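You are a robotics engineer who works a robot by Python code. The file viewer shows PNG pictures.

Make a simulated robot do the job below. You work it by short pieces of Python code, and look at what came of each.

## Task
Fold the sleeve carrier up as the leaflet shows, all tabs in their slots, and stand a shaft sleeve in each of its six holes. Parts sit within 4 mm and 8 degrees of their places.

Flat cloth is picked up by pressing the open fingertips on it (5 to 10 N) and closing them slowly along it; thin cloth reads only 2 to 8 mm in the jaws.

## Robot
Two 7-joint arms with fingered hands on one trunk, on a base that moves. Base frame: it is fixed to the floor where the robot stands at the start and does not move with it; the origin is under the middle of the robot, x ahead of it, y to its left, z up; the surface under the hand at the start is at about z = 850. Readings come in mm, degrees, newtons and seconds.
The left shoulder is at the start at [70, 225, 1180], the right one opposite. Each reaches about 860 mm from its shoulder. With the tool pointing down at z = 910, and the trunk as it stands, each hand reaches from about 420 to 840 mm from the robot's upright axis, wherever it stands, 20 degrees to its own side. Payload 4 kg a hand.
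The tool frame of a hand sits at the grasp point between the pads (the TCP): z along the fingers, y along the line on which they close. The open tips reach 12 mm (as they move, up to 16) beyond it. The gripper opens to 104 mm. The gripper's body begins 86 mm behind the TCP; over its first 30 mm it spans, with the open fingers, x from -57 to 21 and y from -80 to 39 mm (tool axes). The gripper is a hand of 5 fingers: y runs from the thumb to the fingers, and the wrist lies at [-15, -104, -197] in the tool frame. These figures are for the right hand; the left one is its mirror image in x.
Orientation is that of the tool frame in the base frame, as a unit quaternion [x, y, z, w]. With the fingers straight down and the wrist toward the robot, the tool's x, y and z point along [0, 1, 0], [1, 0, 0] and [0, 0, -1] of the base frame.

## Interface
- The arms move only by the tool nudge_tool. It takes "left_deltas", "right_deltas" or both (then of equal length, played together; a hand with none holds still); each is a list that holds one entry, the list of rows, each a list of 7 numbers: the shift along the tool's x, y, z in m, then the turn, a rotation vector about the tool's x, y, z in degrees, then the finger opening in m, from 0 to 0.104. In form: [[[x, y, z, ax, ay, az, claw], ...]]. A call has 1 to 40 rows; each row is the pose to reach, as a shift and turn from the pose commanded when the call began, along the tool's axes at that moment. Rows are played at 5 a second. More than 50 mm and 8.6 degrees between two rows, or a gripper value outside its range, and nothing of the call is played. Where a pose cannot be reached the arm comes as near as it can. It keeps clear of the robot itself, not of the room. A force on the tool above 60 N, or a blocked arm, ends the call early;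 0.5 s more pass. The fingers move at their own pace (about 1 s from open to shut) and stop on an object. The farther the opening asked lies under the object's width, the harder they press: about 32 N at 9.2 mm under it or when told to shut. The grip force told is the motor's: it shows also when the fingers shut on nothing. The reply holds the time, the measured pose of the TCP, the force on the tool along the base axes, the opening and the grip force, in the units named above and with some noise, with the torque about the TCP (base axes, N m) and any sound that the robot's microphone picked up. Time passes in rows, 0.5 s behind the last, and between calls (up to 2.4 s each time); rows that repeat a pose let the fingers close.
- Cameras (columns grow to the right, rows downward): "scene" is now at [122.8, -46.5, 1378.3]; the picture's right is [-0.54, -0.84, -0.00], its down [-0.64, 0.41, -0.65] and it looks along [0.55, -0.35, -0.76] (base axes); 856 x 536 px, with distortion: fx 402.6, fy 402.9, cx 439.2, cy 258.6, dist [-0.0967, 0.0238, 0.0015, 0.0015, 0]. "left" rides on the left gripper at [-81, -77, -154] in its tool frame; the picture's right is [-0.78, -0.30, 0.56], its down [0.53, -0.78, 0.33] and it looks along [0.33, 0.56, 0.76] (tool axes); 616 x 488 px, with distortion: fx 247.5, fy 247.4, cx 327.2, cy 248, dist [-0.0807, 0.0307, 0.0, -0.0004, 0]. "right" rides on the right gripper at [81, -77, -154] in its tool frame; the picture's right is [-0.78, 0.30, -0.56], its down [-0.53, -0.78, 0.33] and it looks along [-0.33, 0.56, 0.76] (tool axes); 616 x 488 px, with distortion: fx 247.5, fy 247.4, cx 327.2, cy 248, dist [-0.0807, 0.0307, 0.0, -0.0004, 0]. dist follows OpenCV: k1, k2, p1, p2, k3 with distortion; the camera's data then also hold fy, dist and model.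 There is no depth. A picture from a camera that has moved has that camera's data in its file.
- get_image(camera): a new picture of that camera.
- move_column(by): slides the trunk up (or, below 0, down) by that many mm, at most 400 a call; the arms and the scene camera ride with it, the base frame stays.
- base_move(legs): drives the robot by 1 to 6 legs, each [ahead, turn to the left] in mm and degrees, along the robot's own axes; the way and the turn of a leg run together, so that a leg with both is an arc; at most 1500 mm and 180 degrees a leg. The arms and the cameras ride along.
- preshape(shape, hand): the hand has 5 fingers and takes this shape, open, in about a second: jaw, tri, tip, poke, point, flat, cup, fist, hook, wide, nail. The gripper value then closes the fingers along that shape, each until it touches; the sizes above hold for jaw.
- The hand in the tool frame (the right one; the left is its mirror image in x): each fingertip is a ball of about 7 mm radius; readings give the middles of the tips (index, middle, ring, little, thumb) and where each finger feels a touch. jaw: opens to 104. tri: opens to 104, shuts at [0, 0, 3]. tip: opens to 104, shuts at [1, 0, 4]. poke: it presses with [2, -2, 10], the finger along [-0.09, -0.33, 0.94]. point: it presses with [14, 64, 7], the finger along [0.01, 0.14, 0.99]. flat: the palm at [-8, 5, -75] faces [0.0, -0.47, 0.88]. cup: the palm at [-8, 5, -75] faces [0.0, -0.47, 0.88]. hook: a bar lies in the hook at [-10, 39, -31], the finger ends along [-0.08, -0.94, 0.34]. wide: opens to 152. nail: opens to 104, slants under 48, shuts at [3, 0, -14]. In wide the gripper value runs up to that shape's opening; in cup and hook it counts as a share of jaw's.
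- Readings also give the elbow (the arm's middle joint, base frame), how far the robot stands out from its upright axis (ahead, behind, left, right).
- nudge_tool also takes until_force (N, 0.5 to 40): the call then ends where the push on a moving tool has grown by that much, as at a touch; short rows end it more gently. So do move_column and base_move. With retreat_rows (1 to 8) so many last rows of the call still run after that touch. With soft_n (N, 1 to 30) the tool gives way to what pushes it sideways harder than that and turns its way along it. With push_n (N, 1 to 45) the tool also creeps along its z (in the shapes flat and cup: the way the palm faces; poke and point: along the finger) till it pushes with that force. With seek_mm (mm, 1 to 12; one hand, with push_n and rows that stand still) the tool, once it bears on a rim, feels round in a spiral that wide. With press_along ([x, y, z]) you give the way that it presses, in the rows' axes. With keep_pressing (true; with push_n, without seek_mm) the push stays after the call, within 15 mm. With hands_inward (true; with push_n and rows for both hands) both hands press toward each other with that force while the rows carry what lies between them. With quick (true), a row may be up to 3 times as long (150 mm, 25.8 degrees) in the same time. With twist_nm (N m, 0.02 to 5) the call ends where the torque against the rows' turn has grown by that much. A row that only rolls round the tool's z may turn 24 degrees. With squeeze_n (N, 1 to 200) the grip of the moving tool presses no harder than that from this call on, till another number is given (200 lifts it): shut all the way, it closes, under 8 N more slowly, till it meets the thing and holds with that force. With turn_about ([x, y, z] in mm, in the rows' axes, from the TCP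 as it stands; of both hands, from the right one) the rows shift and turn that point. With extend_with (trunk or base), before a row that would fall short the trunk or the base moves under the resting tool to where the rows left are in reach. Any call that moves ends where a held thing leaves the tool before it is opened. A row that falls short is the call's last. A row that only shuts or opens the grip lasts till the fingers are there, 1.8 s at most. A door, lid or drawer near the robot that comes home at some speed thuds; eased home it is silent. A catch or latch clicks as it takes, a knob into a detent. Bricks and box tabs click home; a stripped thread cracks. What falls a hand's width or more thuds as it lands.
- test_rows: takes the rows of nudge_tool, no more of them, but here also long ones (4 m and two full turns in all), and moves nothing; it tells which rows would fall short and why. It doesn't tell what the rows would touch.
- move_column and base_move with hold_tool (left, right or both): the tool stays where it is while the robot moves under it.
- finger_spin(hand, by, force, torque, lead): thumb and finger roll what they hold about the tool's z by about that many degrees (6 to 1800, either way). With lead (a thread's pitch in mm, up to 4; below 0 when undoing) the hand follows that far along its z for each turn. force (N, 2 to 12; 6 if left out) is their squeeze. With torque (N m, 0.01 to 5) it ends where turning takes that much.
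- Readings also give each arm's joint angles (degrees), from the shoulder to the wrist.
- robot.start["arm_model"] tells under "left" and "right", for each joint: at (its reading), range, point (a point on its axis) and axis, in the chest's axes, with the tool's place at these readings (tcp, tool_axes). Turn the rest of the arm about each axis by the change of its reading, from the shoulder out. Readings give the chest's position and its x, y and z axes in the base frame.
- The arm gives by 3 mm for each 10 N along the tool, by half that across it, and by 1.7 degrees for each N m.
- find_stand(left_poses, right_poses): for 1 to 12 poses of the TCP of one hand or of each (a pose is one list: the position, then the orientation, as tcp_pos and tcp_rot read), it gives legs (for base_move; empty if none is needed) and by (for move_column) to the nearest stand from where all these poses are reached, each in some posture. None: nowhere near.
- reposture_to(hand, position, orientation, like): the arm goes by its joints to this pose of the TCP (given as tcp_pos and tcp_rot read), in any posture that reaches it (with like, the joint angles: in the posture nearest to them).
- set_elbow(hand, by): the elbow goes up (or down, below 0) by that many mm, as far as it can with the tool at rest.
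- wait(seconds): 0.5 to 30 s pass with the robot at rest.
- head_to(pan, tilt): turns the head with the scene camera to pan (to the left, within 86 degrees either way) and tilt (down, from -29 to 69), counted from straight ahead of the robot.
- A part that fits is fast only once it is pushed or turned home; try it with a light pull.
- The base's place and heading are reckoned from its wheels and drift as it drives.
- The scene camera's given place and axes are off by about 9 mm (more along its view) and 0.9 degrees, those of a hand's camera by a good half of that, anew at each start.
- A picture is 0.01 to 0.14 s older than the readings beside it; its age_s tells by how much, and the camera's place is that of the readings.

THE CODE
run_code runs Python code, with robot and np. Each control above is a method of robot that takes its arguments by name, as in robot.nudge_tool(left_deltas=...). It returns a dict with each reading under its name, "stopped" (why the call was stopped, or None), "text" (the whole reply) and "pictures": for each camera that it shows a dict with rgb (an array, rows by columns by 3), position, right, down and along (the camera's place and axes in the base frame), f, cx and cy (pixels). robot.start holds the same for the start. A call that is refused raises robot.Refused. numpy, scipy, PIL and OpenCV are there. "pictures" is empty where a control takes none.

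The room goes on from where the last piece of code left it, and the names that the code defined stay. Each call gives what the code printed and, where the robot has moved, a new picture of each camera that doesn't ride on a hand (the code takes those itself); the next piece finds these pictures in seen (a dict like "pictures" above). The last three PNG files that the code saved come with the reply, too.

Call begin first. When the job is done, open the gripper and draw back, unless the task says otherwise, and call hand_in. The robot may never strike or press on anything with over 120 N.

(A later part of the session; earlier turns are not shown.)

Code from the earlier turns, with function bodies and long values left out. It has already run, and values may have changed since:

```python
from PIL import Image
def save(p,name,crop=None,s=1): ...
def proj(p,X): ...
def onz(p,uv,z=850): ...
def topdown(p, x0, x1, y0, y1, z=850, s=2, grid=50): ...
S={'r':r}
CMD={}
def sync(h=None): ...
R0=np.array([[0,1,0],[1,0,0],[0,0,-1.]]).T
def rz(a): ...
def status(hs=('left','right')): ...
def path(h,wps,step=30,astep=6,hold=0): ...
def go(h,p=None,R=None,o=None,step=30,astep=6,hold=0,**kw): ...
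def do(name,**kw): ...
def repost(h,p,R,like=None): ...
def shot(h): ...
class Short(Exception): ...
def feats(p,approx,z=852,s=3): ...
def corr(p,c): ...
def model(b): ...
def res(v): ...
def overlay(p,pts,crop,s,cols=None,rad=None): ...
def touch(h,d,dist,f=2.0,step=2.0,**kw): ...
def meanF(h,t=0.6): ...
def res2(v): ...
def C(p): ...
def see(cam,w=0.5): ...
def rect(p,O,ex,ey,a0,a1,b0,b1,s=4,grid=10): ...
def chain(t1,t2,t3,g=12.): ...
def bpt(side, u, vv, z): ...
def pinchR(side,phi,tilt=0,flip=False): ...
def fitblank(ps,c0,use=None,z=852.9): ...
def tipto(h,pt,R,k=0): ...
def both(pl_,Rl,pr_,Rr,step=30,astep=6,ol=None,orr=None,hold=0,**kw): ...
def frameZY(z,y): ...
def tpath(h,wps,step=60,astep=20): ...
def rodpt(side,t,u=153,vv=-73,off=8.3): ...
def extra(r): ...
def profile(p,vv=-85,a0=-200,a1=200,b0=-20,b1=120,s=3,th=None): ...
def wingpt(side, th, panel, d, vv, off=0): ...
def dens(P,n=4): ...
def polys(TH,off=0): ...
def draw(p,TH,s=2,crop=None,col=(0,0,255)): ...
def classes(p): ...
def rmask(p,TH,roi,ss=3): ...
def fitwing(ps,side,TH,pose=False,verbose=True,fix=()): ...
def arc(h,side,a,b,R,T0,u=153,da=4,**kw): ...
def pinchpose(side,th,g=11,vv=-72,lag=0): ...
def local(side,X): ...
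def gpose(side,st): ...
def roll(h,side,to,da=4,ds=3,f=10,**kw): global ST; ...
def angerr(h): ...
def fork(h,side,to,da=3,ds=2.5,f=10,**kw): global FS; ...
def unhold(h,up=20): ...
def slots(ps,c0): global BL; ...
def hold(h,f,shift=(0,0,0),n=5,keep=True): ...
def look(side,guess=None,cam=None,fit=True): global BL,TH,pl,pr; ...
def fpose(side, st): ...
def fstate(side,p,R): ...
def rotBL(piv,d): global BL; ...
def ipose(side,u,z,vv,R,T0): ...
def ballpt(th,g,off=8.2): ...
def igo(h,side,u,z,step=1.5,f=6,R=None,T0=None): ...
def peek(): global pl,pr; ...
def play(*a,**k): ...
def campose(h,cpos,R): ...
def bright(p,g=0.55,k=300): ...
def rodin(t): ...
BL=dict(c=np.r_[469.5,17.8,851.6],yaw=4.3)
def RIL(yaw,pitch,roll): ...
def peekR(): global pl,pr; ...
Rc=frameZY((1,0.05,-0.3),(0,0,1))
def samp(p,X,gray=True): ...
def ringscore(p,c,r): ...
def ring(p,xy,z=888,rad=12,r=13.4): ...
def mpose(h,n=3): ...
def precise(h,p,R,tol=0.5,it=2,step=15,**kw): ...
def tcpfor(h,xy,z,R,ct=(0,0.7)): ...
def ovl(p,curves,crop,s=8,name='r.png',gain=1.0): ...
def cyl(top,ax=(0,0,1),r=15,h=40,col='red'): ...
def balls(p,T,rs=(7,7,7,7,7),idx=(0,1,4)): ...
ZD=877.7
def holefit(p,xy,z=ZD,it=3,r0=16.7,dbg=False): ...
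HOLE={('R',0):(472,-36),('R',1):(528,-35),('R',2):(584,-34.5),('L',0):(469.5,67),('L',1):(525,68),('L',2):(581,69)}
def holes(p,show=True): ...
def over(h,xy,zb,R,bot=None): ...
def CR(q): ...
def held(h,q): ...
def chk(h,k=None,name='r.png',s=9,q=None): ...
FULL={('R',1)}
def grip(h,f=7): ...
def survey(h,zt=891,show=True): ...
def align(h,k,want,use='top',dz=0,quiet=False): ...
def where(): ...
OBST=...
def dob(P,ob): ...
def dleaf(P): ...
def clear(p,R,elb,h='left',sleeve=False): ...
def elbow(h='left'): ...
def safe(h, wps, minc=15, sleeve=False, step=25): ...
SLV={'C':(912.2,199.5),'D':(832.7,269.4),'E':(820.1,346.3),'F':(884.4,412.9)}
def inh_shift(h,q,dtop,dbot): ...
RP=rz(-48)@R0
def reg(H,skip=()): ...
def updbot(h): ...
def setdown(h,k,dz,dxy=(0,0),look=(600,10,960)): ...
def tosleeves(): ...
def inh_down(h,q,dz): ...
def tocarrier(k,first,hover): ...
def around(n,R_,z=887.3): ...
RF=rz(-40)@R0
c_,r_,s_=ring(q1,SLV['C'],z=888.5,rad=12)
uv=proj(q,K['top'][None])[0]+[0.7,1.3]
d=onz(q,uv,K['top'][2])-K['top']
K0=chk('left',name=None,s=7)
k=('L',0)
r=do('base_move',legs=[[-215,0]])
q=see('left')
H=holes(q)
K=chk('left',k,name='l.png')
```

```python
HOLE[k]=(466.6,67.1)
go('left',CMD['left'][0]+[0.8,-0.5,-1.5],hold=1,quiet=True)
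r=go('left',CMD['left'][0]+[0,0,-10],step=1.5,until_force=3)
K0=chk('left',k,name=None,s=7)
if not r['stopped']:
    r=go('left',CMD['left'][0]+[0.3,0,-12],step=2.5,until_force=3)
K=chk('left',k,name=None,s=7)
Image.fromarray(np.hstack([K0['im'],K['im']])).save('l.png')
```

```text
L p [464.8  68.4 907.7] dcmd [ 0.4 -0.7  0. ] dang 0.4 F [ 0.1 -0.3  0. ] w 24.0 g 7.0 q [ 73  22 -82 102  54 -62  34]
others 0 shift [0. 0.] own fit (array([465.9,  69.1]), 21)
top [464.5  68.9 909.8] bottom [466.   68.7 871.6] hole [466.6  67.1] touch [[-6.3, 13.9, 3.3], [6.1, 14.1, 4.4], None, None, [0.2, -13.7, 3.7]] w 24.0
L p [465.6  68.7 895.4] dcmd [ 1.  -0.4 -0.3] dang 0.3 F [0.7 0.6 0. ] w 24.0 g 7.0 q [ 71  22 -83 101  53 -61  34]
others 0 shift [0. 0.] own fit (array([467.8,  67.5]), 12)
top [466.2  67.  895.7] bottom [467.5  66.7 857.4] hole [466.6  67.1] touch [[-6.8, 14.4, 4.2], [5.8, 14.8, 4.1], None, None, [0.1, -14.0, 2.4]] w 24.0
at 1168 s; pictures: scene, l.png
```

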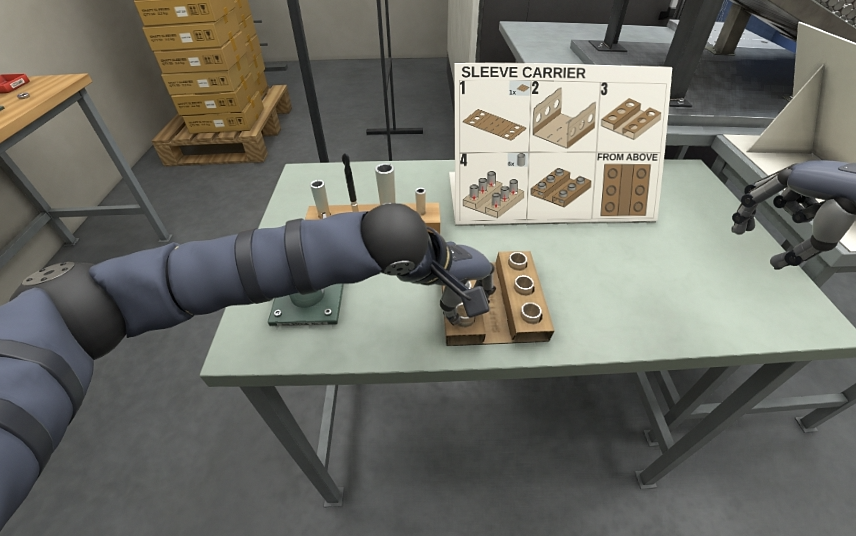

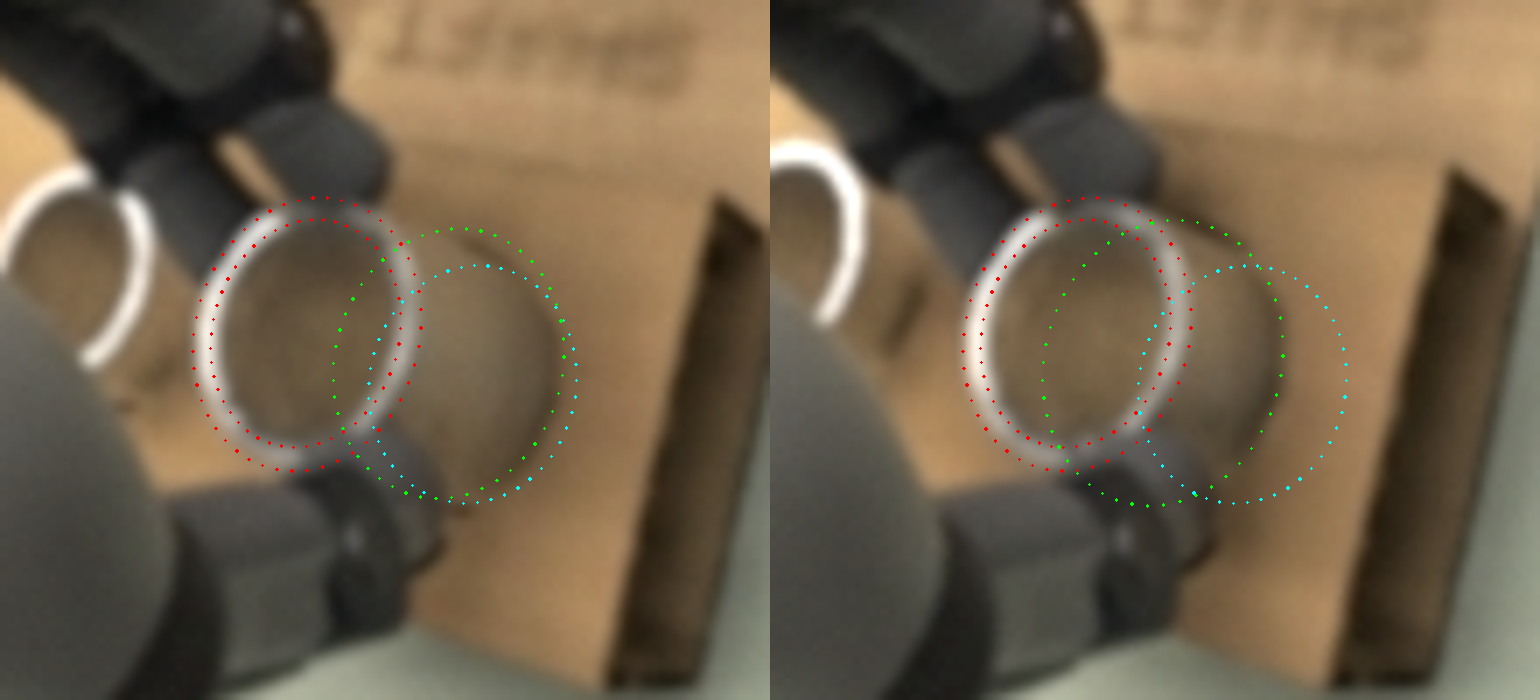

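```python
r=go('left',CMD['left'][0]+[-0.3,-0.4,-3.3],step=0.8,until_force=2.5)
go('left',o=37,hold=4); print(S['r'].get('left_touch'))
go('left',CMD['left'][0]+[0,0,45],step=6,quiet=True)
FULL.add(k)
VIEWS=[]
for P_ in ((600,40,975),(630,10,1000)):
    safe('left',[(P_,RP)],step=20)
    q=see('left'); VIEWS.append(q)
    print([ (kk,np.round(ring(q,HOLE[kk],z=891,rad=6)[0][:2],1)) for kk in HOLE])
q=VIEWS[-1]
Image.fromarray(topdown(q,420,625,-85,120,z=ZD,s=5,grid=10)).save('td.png')
save(q,'l.png',s=2)
```

```text
L p [464.6  68.2 891.7] dcmd [ 0.3 -0.5 -0.7] dang 0.6 F [-0.6  0.4  0.5] w 24.4 g 7.2 q [ 71  22 -83 101  53 -61  34]
L p [464.6  68.2 892. ] dcmd [ 0.3 -0.5 -0.4] dang 0.3 F [-0.1  0.1 -0.2] w 37.2 g 0.0 q [ 71  22 -83 101  53 -61  34]
None
clear (87, 'fing', 'small', array([600.,  40., 975.])) | every row is in reach
L p [600.8  38.2 974.6] dcmd [ 0.8 -1.8 -0.4] dang 0.2 F [0.  0.3 0.4] w 37.2 g 0.1 q [ 81   6 -75  63  71 -61   8]
[(('R', 0), array([469.2, -33. ])), (('R', 1), array([525.3, -31.9])), (('R', 2), array([579.7, -30.6])), (('L', 0), array([465.3,  67. ])), (('L', 1), array([520.5,  68.7])), (('L', 2), array([577.1,  71.7]))]
clear (87, 'fing', 'small', array([600.,  40., 975.])) | every row is in reach
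L p [630.    9.8 999.4] dcmd [ 0.  -0.2 -0.6] dang 0.3 F [-1.   0.4 -0.3] w 37.2 g 0.0 q [ 86  -4 -75  46  76 -61   0]
[(('R', 0), array([469. , -33.8])), (('R', 1), array([524.9, -32.7])), (('R', 2), array([579.3, -31.6])), (('L', 0), array([465.8,  65.8])), (('L', 1), array([520.3,  67.8])), (('L', 2), array([576.8,  70.7]))]
at 1178 s; pictures: scene, td.png, l.png
```

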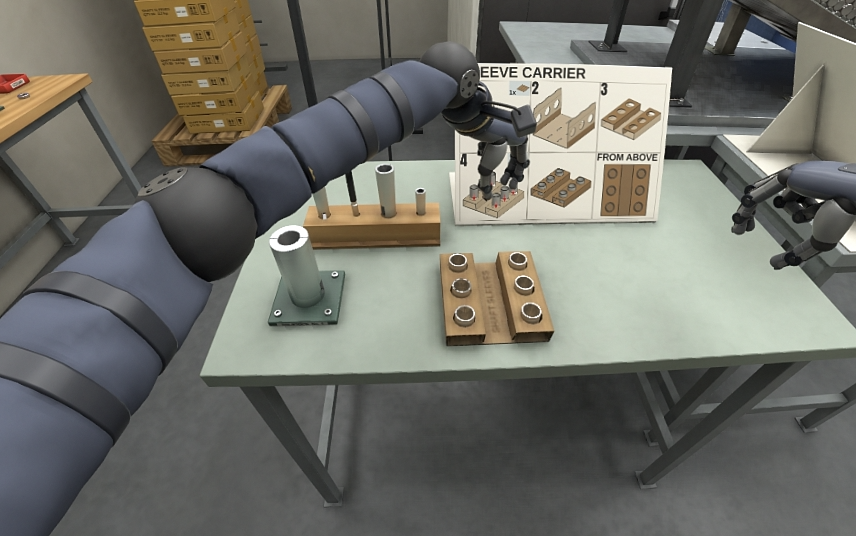

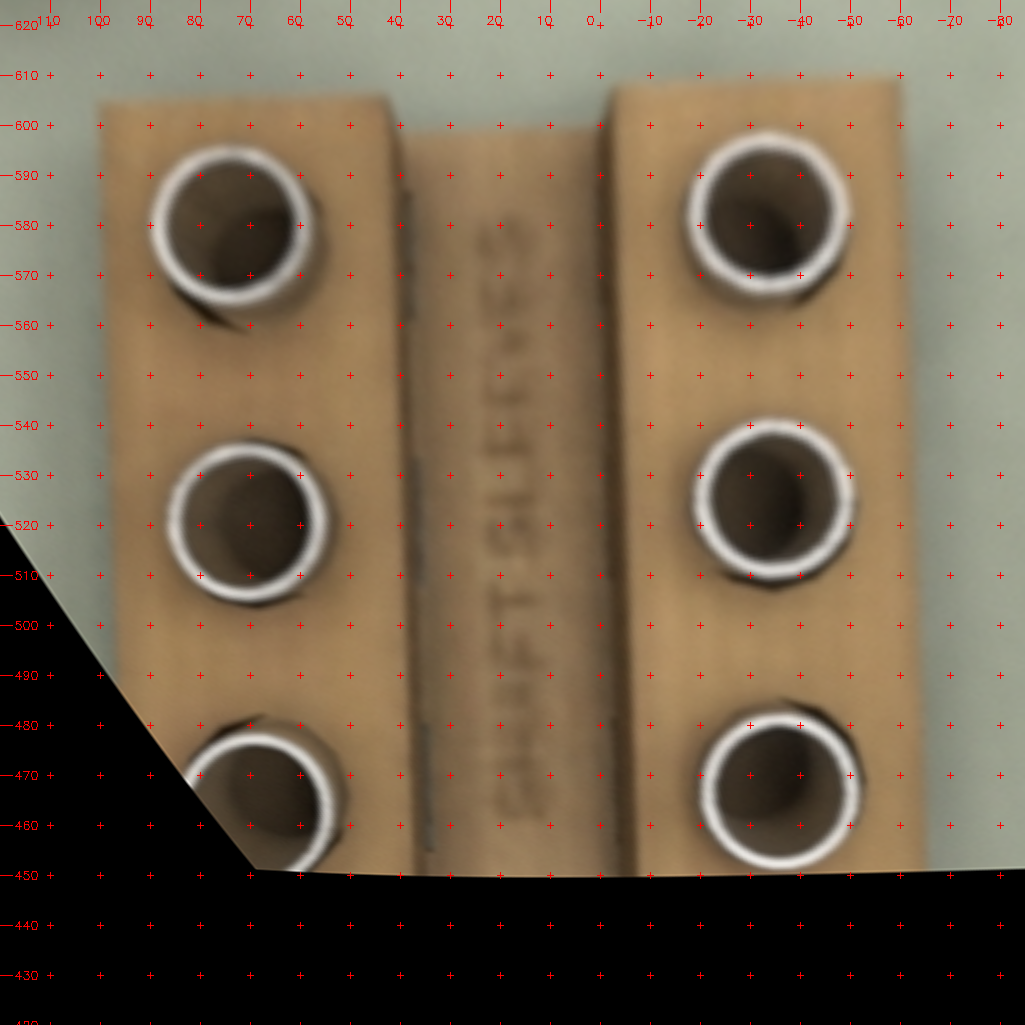

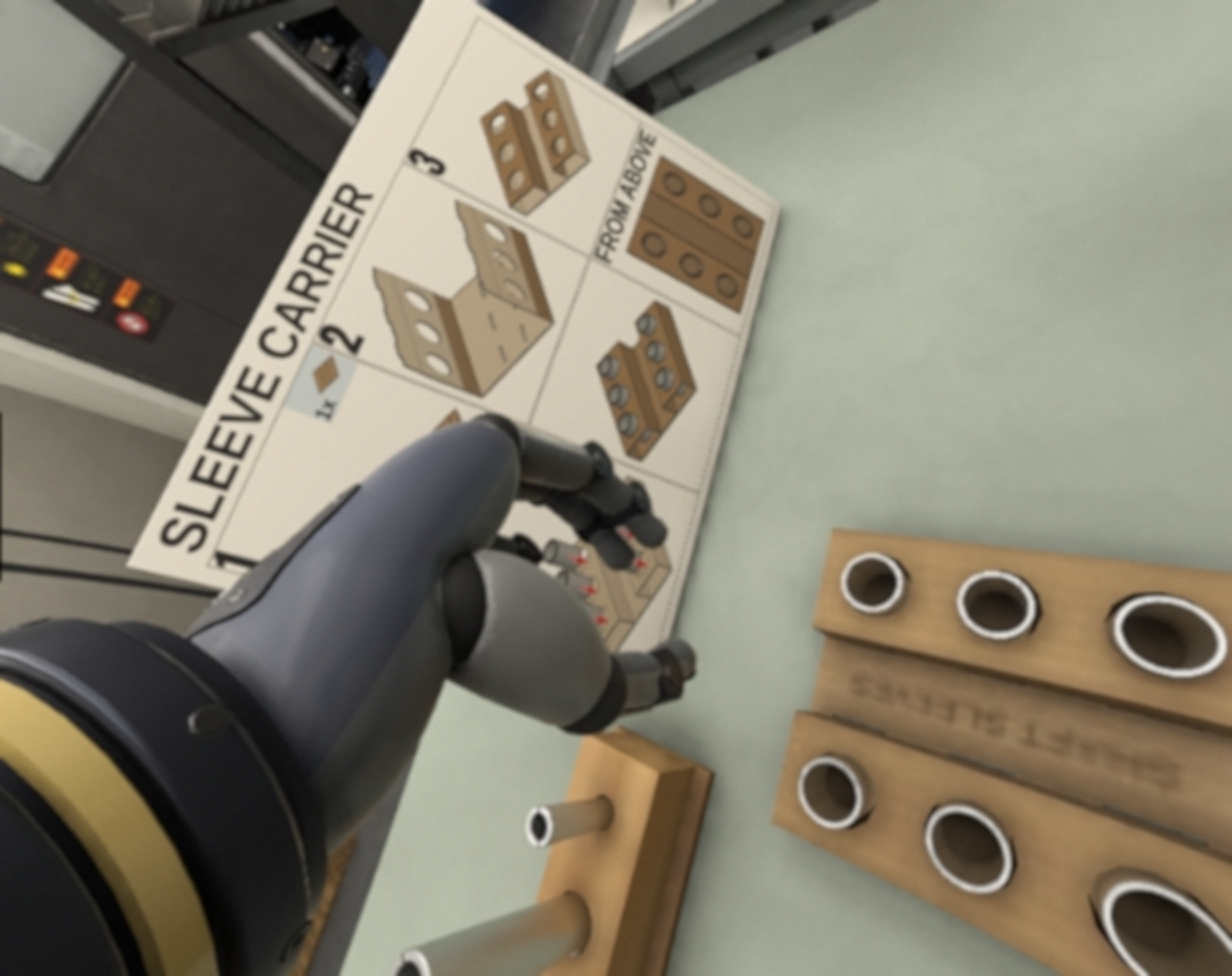

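```python
safe('left',[((560,130,1075),rz(-40)@R0),((490,330,1095),rz(-25)@R0)],step=25)
r=do('base_move',legs=[[-190,0]]); sync(); print(where(),r['stopped']); status()
do('head_to',pan=-8,tilt=36)
BL['c']=np.array([522.8,17.5,851.6]); BL['yaw']=1.7
pc=campose('right',bpt(-1,30,-330,16),Rc); print(pc)
wp=[(np.array([300,-200,1010.]),frameZY((1,0.05,-1.2),(0,0,1))),(pc+[-40,0,60],Rc),(pc,Rc)]
print(tpath('right',wp))
```

```text
clear (83, 'thumb', 'pipe', array([ 515.,  257., 1088.])) | every row is in reach
L p [ 489.6  329.8 1093.7] dcmd [-0.4 -0.2 -1.3] dang 0.3 F [ 1.1 -0.7 -0.6] w 37.2 g 0.0 q [ 91  57 -71 112  79 -76  30]
[-235.81  122.08    0.3 ] None
L p [ 298.3  329.6 1095.5] dcmd [0. 0. 0.] dang 0.0 F [-1.1 -0.4  1.2] w 37.2 g 0.2 q [ 91  57 -71 111  79 -76  30]
R p [ 231.8 -270.2 1072.4] dcmd [0. 0. 0.] dang 0.0 F [-0.3 -0.6 -0.3] w 37.0 g 0.0 q [ 90  96 -78 118  93 -54   4]
[367.29 -94.71 897.16]
every row is in reach
at 1185 s; pictures: scene
```

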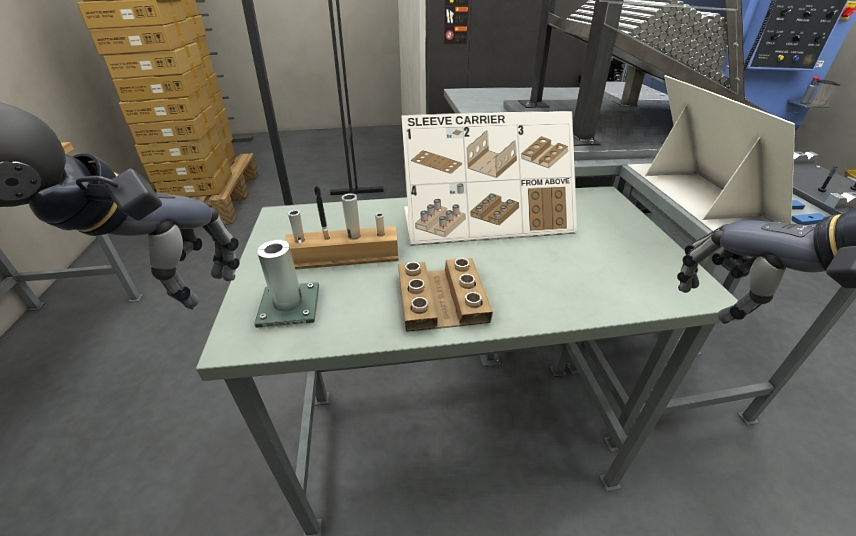

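```python
wp=[(np.array([300,-200,1010.]),frameZY((1,0.05,-1.2),(0,0,1))),(pc+[-40,0,60],Rc),(pc+[-8,0,0],Rc)]
play(right=path('right',wp))
p=see('right')
im1=profile(bright(p),a0=-100,a1=100,b0=-10,b1=50,s=7)
go('right',pc+[-8,62,0],Rc)
p2=see('right')
im2=profile(bright(p2),a0=-100,a1=100,b0=-10,b1=50,s=7)
Image.fromarray(np.vstack([im1,im2])).save('prof.png')
```

```text
R p [360.5 -95.3 895.3] dcmd [ 1.2 -0.6 -1.9] dang 0.1 F [-0.5  0.2  0. ] w 37.1 g 0.0 q [  54   49 -106   98  -69  -80  134]
R p [358.6 -33.4 895. ] dcmd [-0.7 -0.7 -2.2] dang 0.3 F [-0.3 -0.4 -0.2] w 37.1 g 0.1 q [  54   41 -104   98  -66  -83  126]
at 1190 s; pictures: scene, prof.png
```

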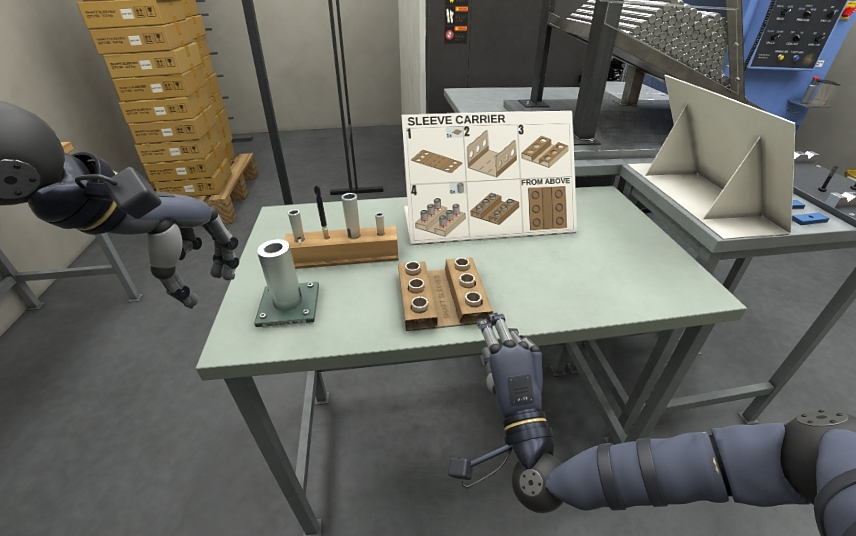

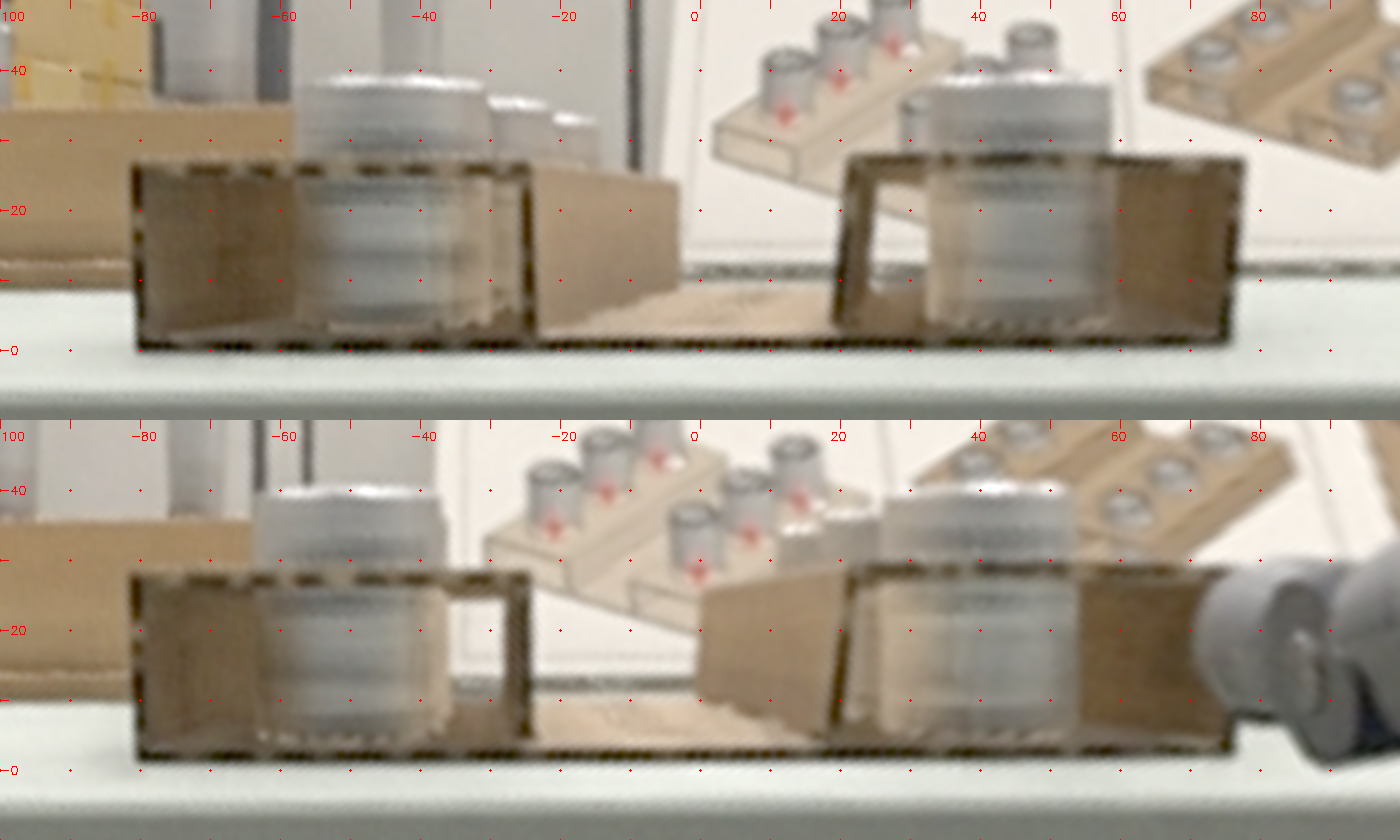

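```python
wp=[(CMD['right'][0]+[-60,-30,30],Rc),(np.array([240,-200,1000.]),Rc)]
print(tpath('right',wp)); play(right=path('right',wp))
go('right',o=104,hold=5,squeeze_n=200); go('left',o=104,hold=5,squeeze_n=200)
do('wait',seconds=5)
ps=see('scene'); save(ps,'sc.png',crop=(230,100,600,350),s=4)
for nm,ob in OBST.items(): print(nm,np.round(proj(ps,np.array([ob[:3]],float))[0]))
```

```text
every row is in reach
R p [ 239.7 -199.5  998.3] dcmd [-0.3  0.5 -1.7] dang 0.2 F [-0.   0.1 -0.5] w 37.1 g 0.0 q [  56   84 -107  127  -78  -76  137]
R p [ 240.  -200.4  997.4] dcmd [ 0.  -0.4 -2.6] dang 0.1 F [0.1 0.1 0.1] w 103.8 g 0.0 q [  56   84 -107  127  -77  -76  137]
L p [ 298.2  328.2 1094.2] dcmd [-0.1 -1.5 -1.3] dang 0.1 F [-0.4 -0.4 -0.2] w 101.7 g 0.0 q [ 91  57 -71 111  79 -76  30]
sl1 [295. 211.]
drill [318. 185.]
big [350. 196.]
small [381. 215.]
pipe [275. 248.]
at 1202 s; pictures: scene, sc.png
```

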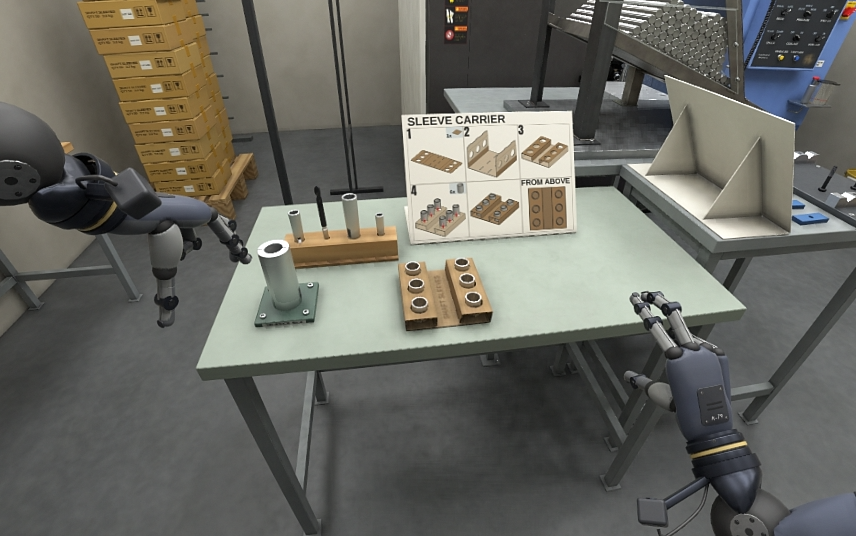

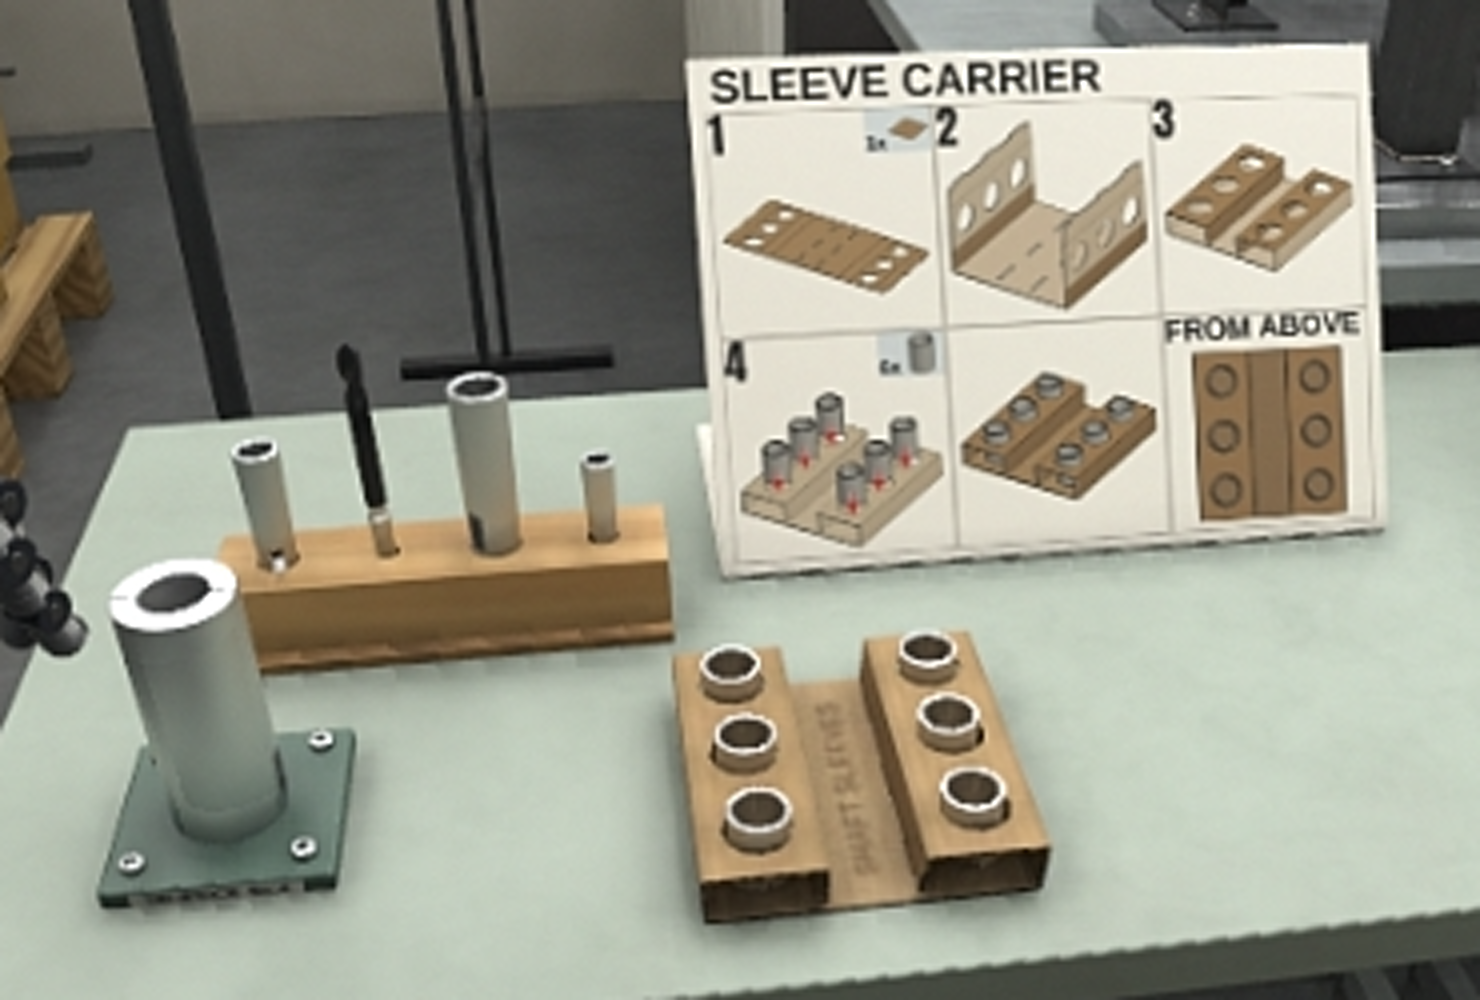

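Request:
hand_in()

```text
Handed in.
```

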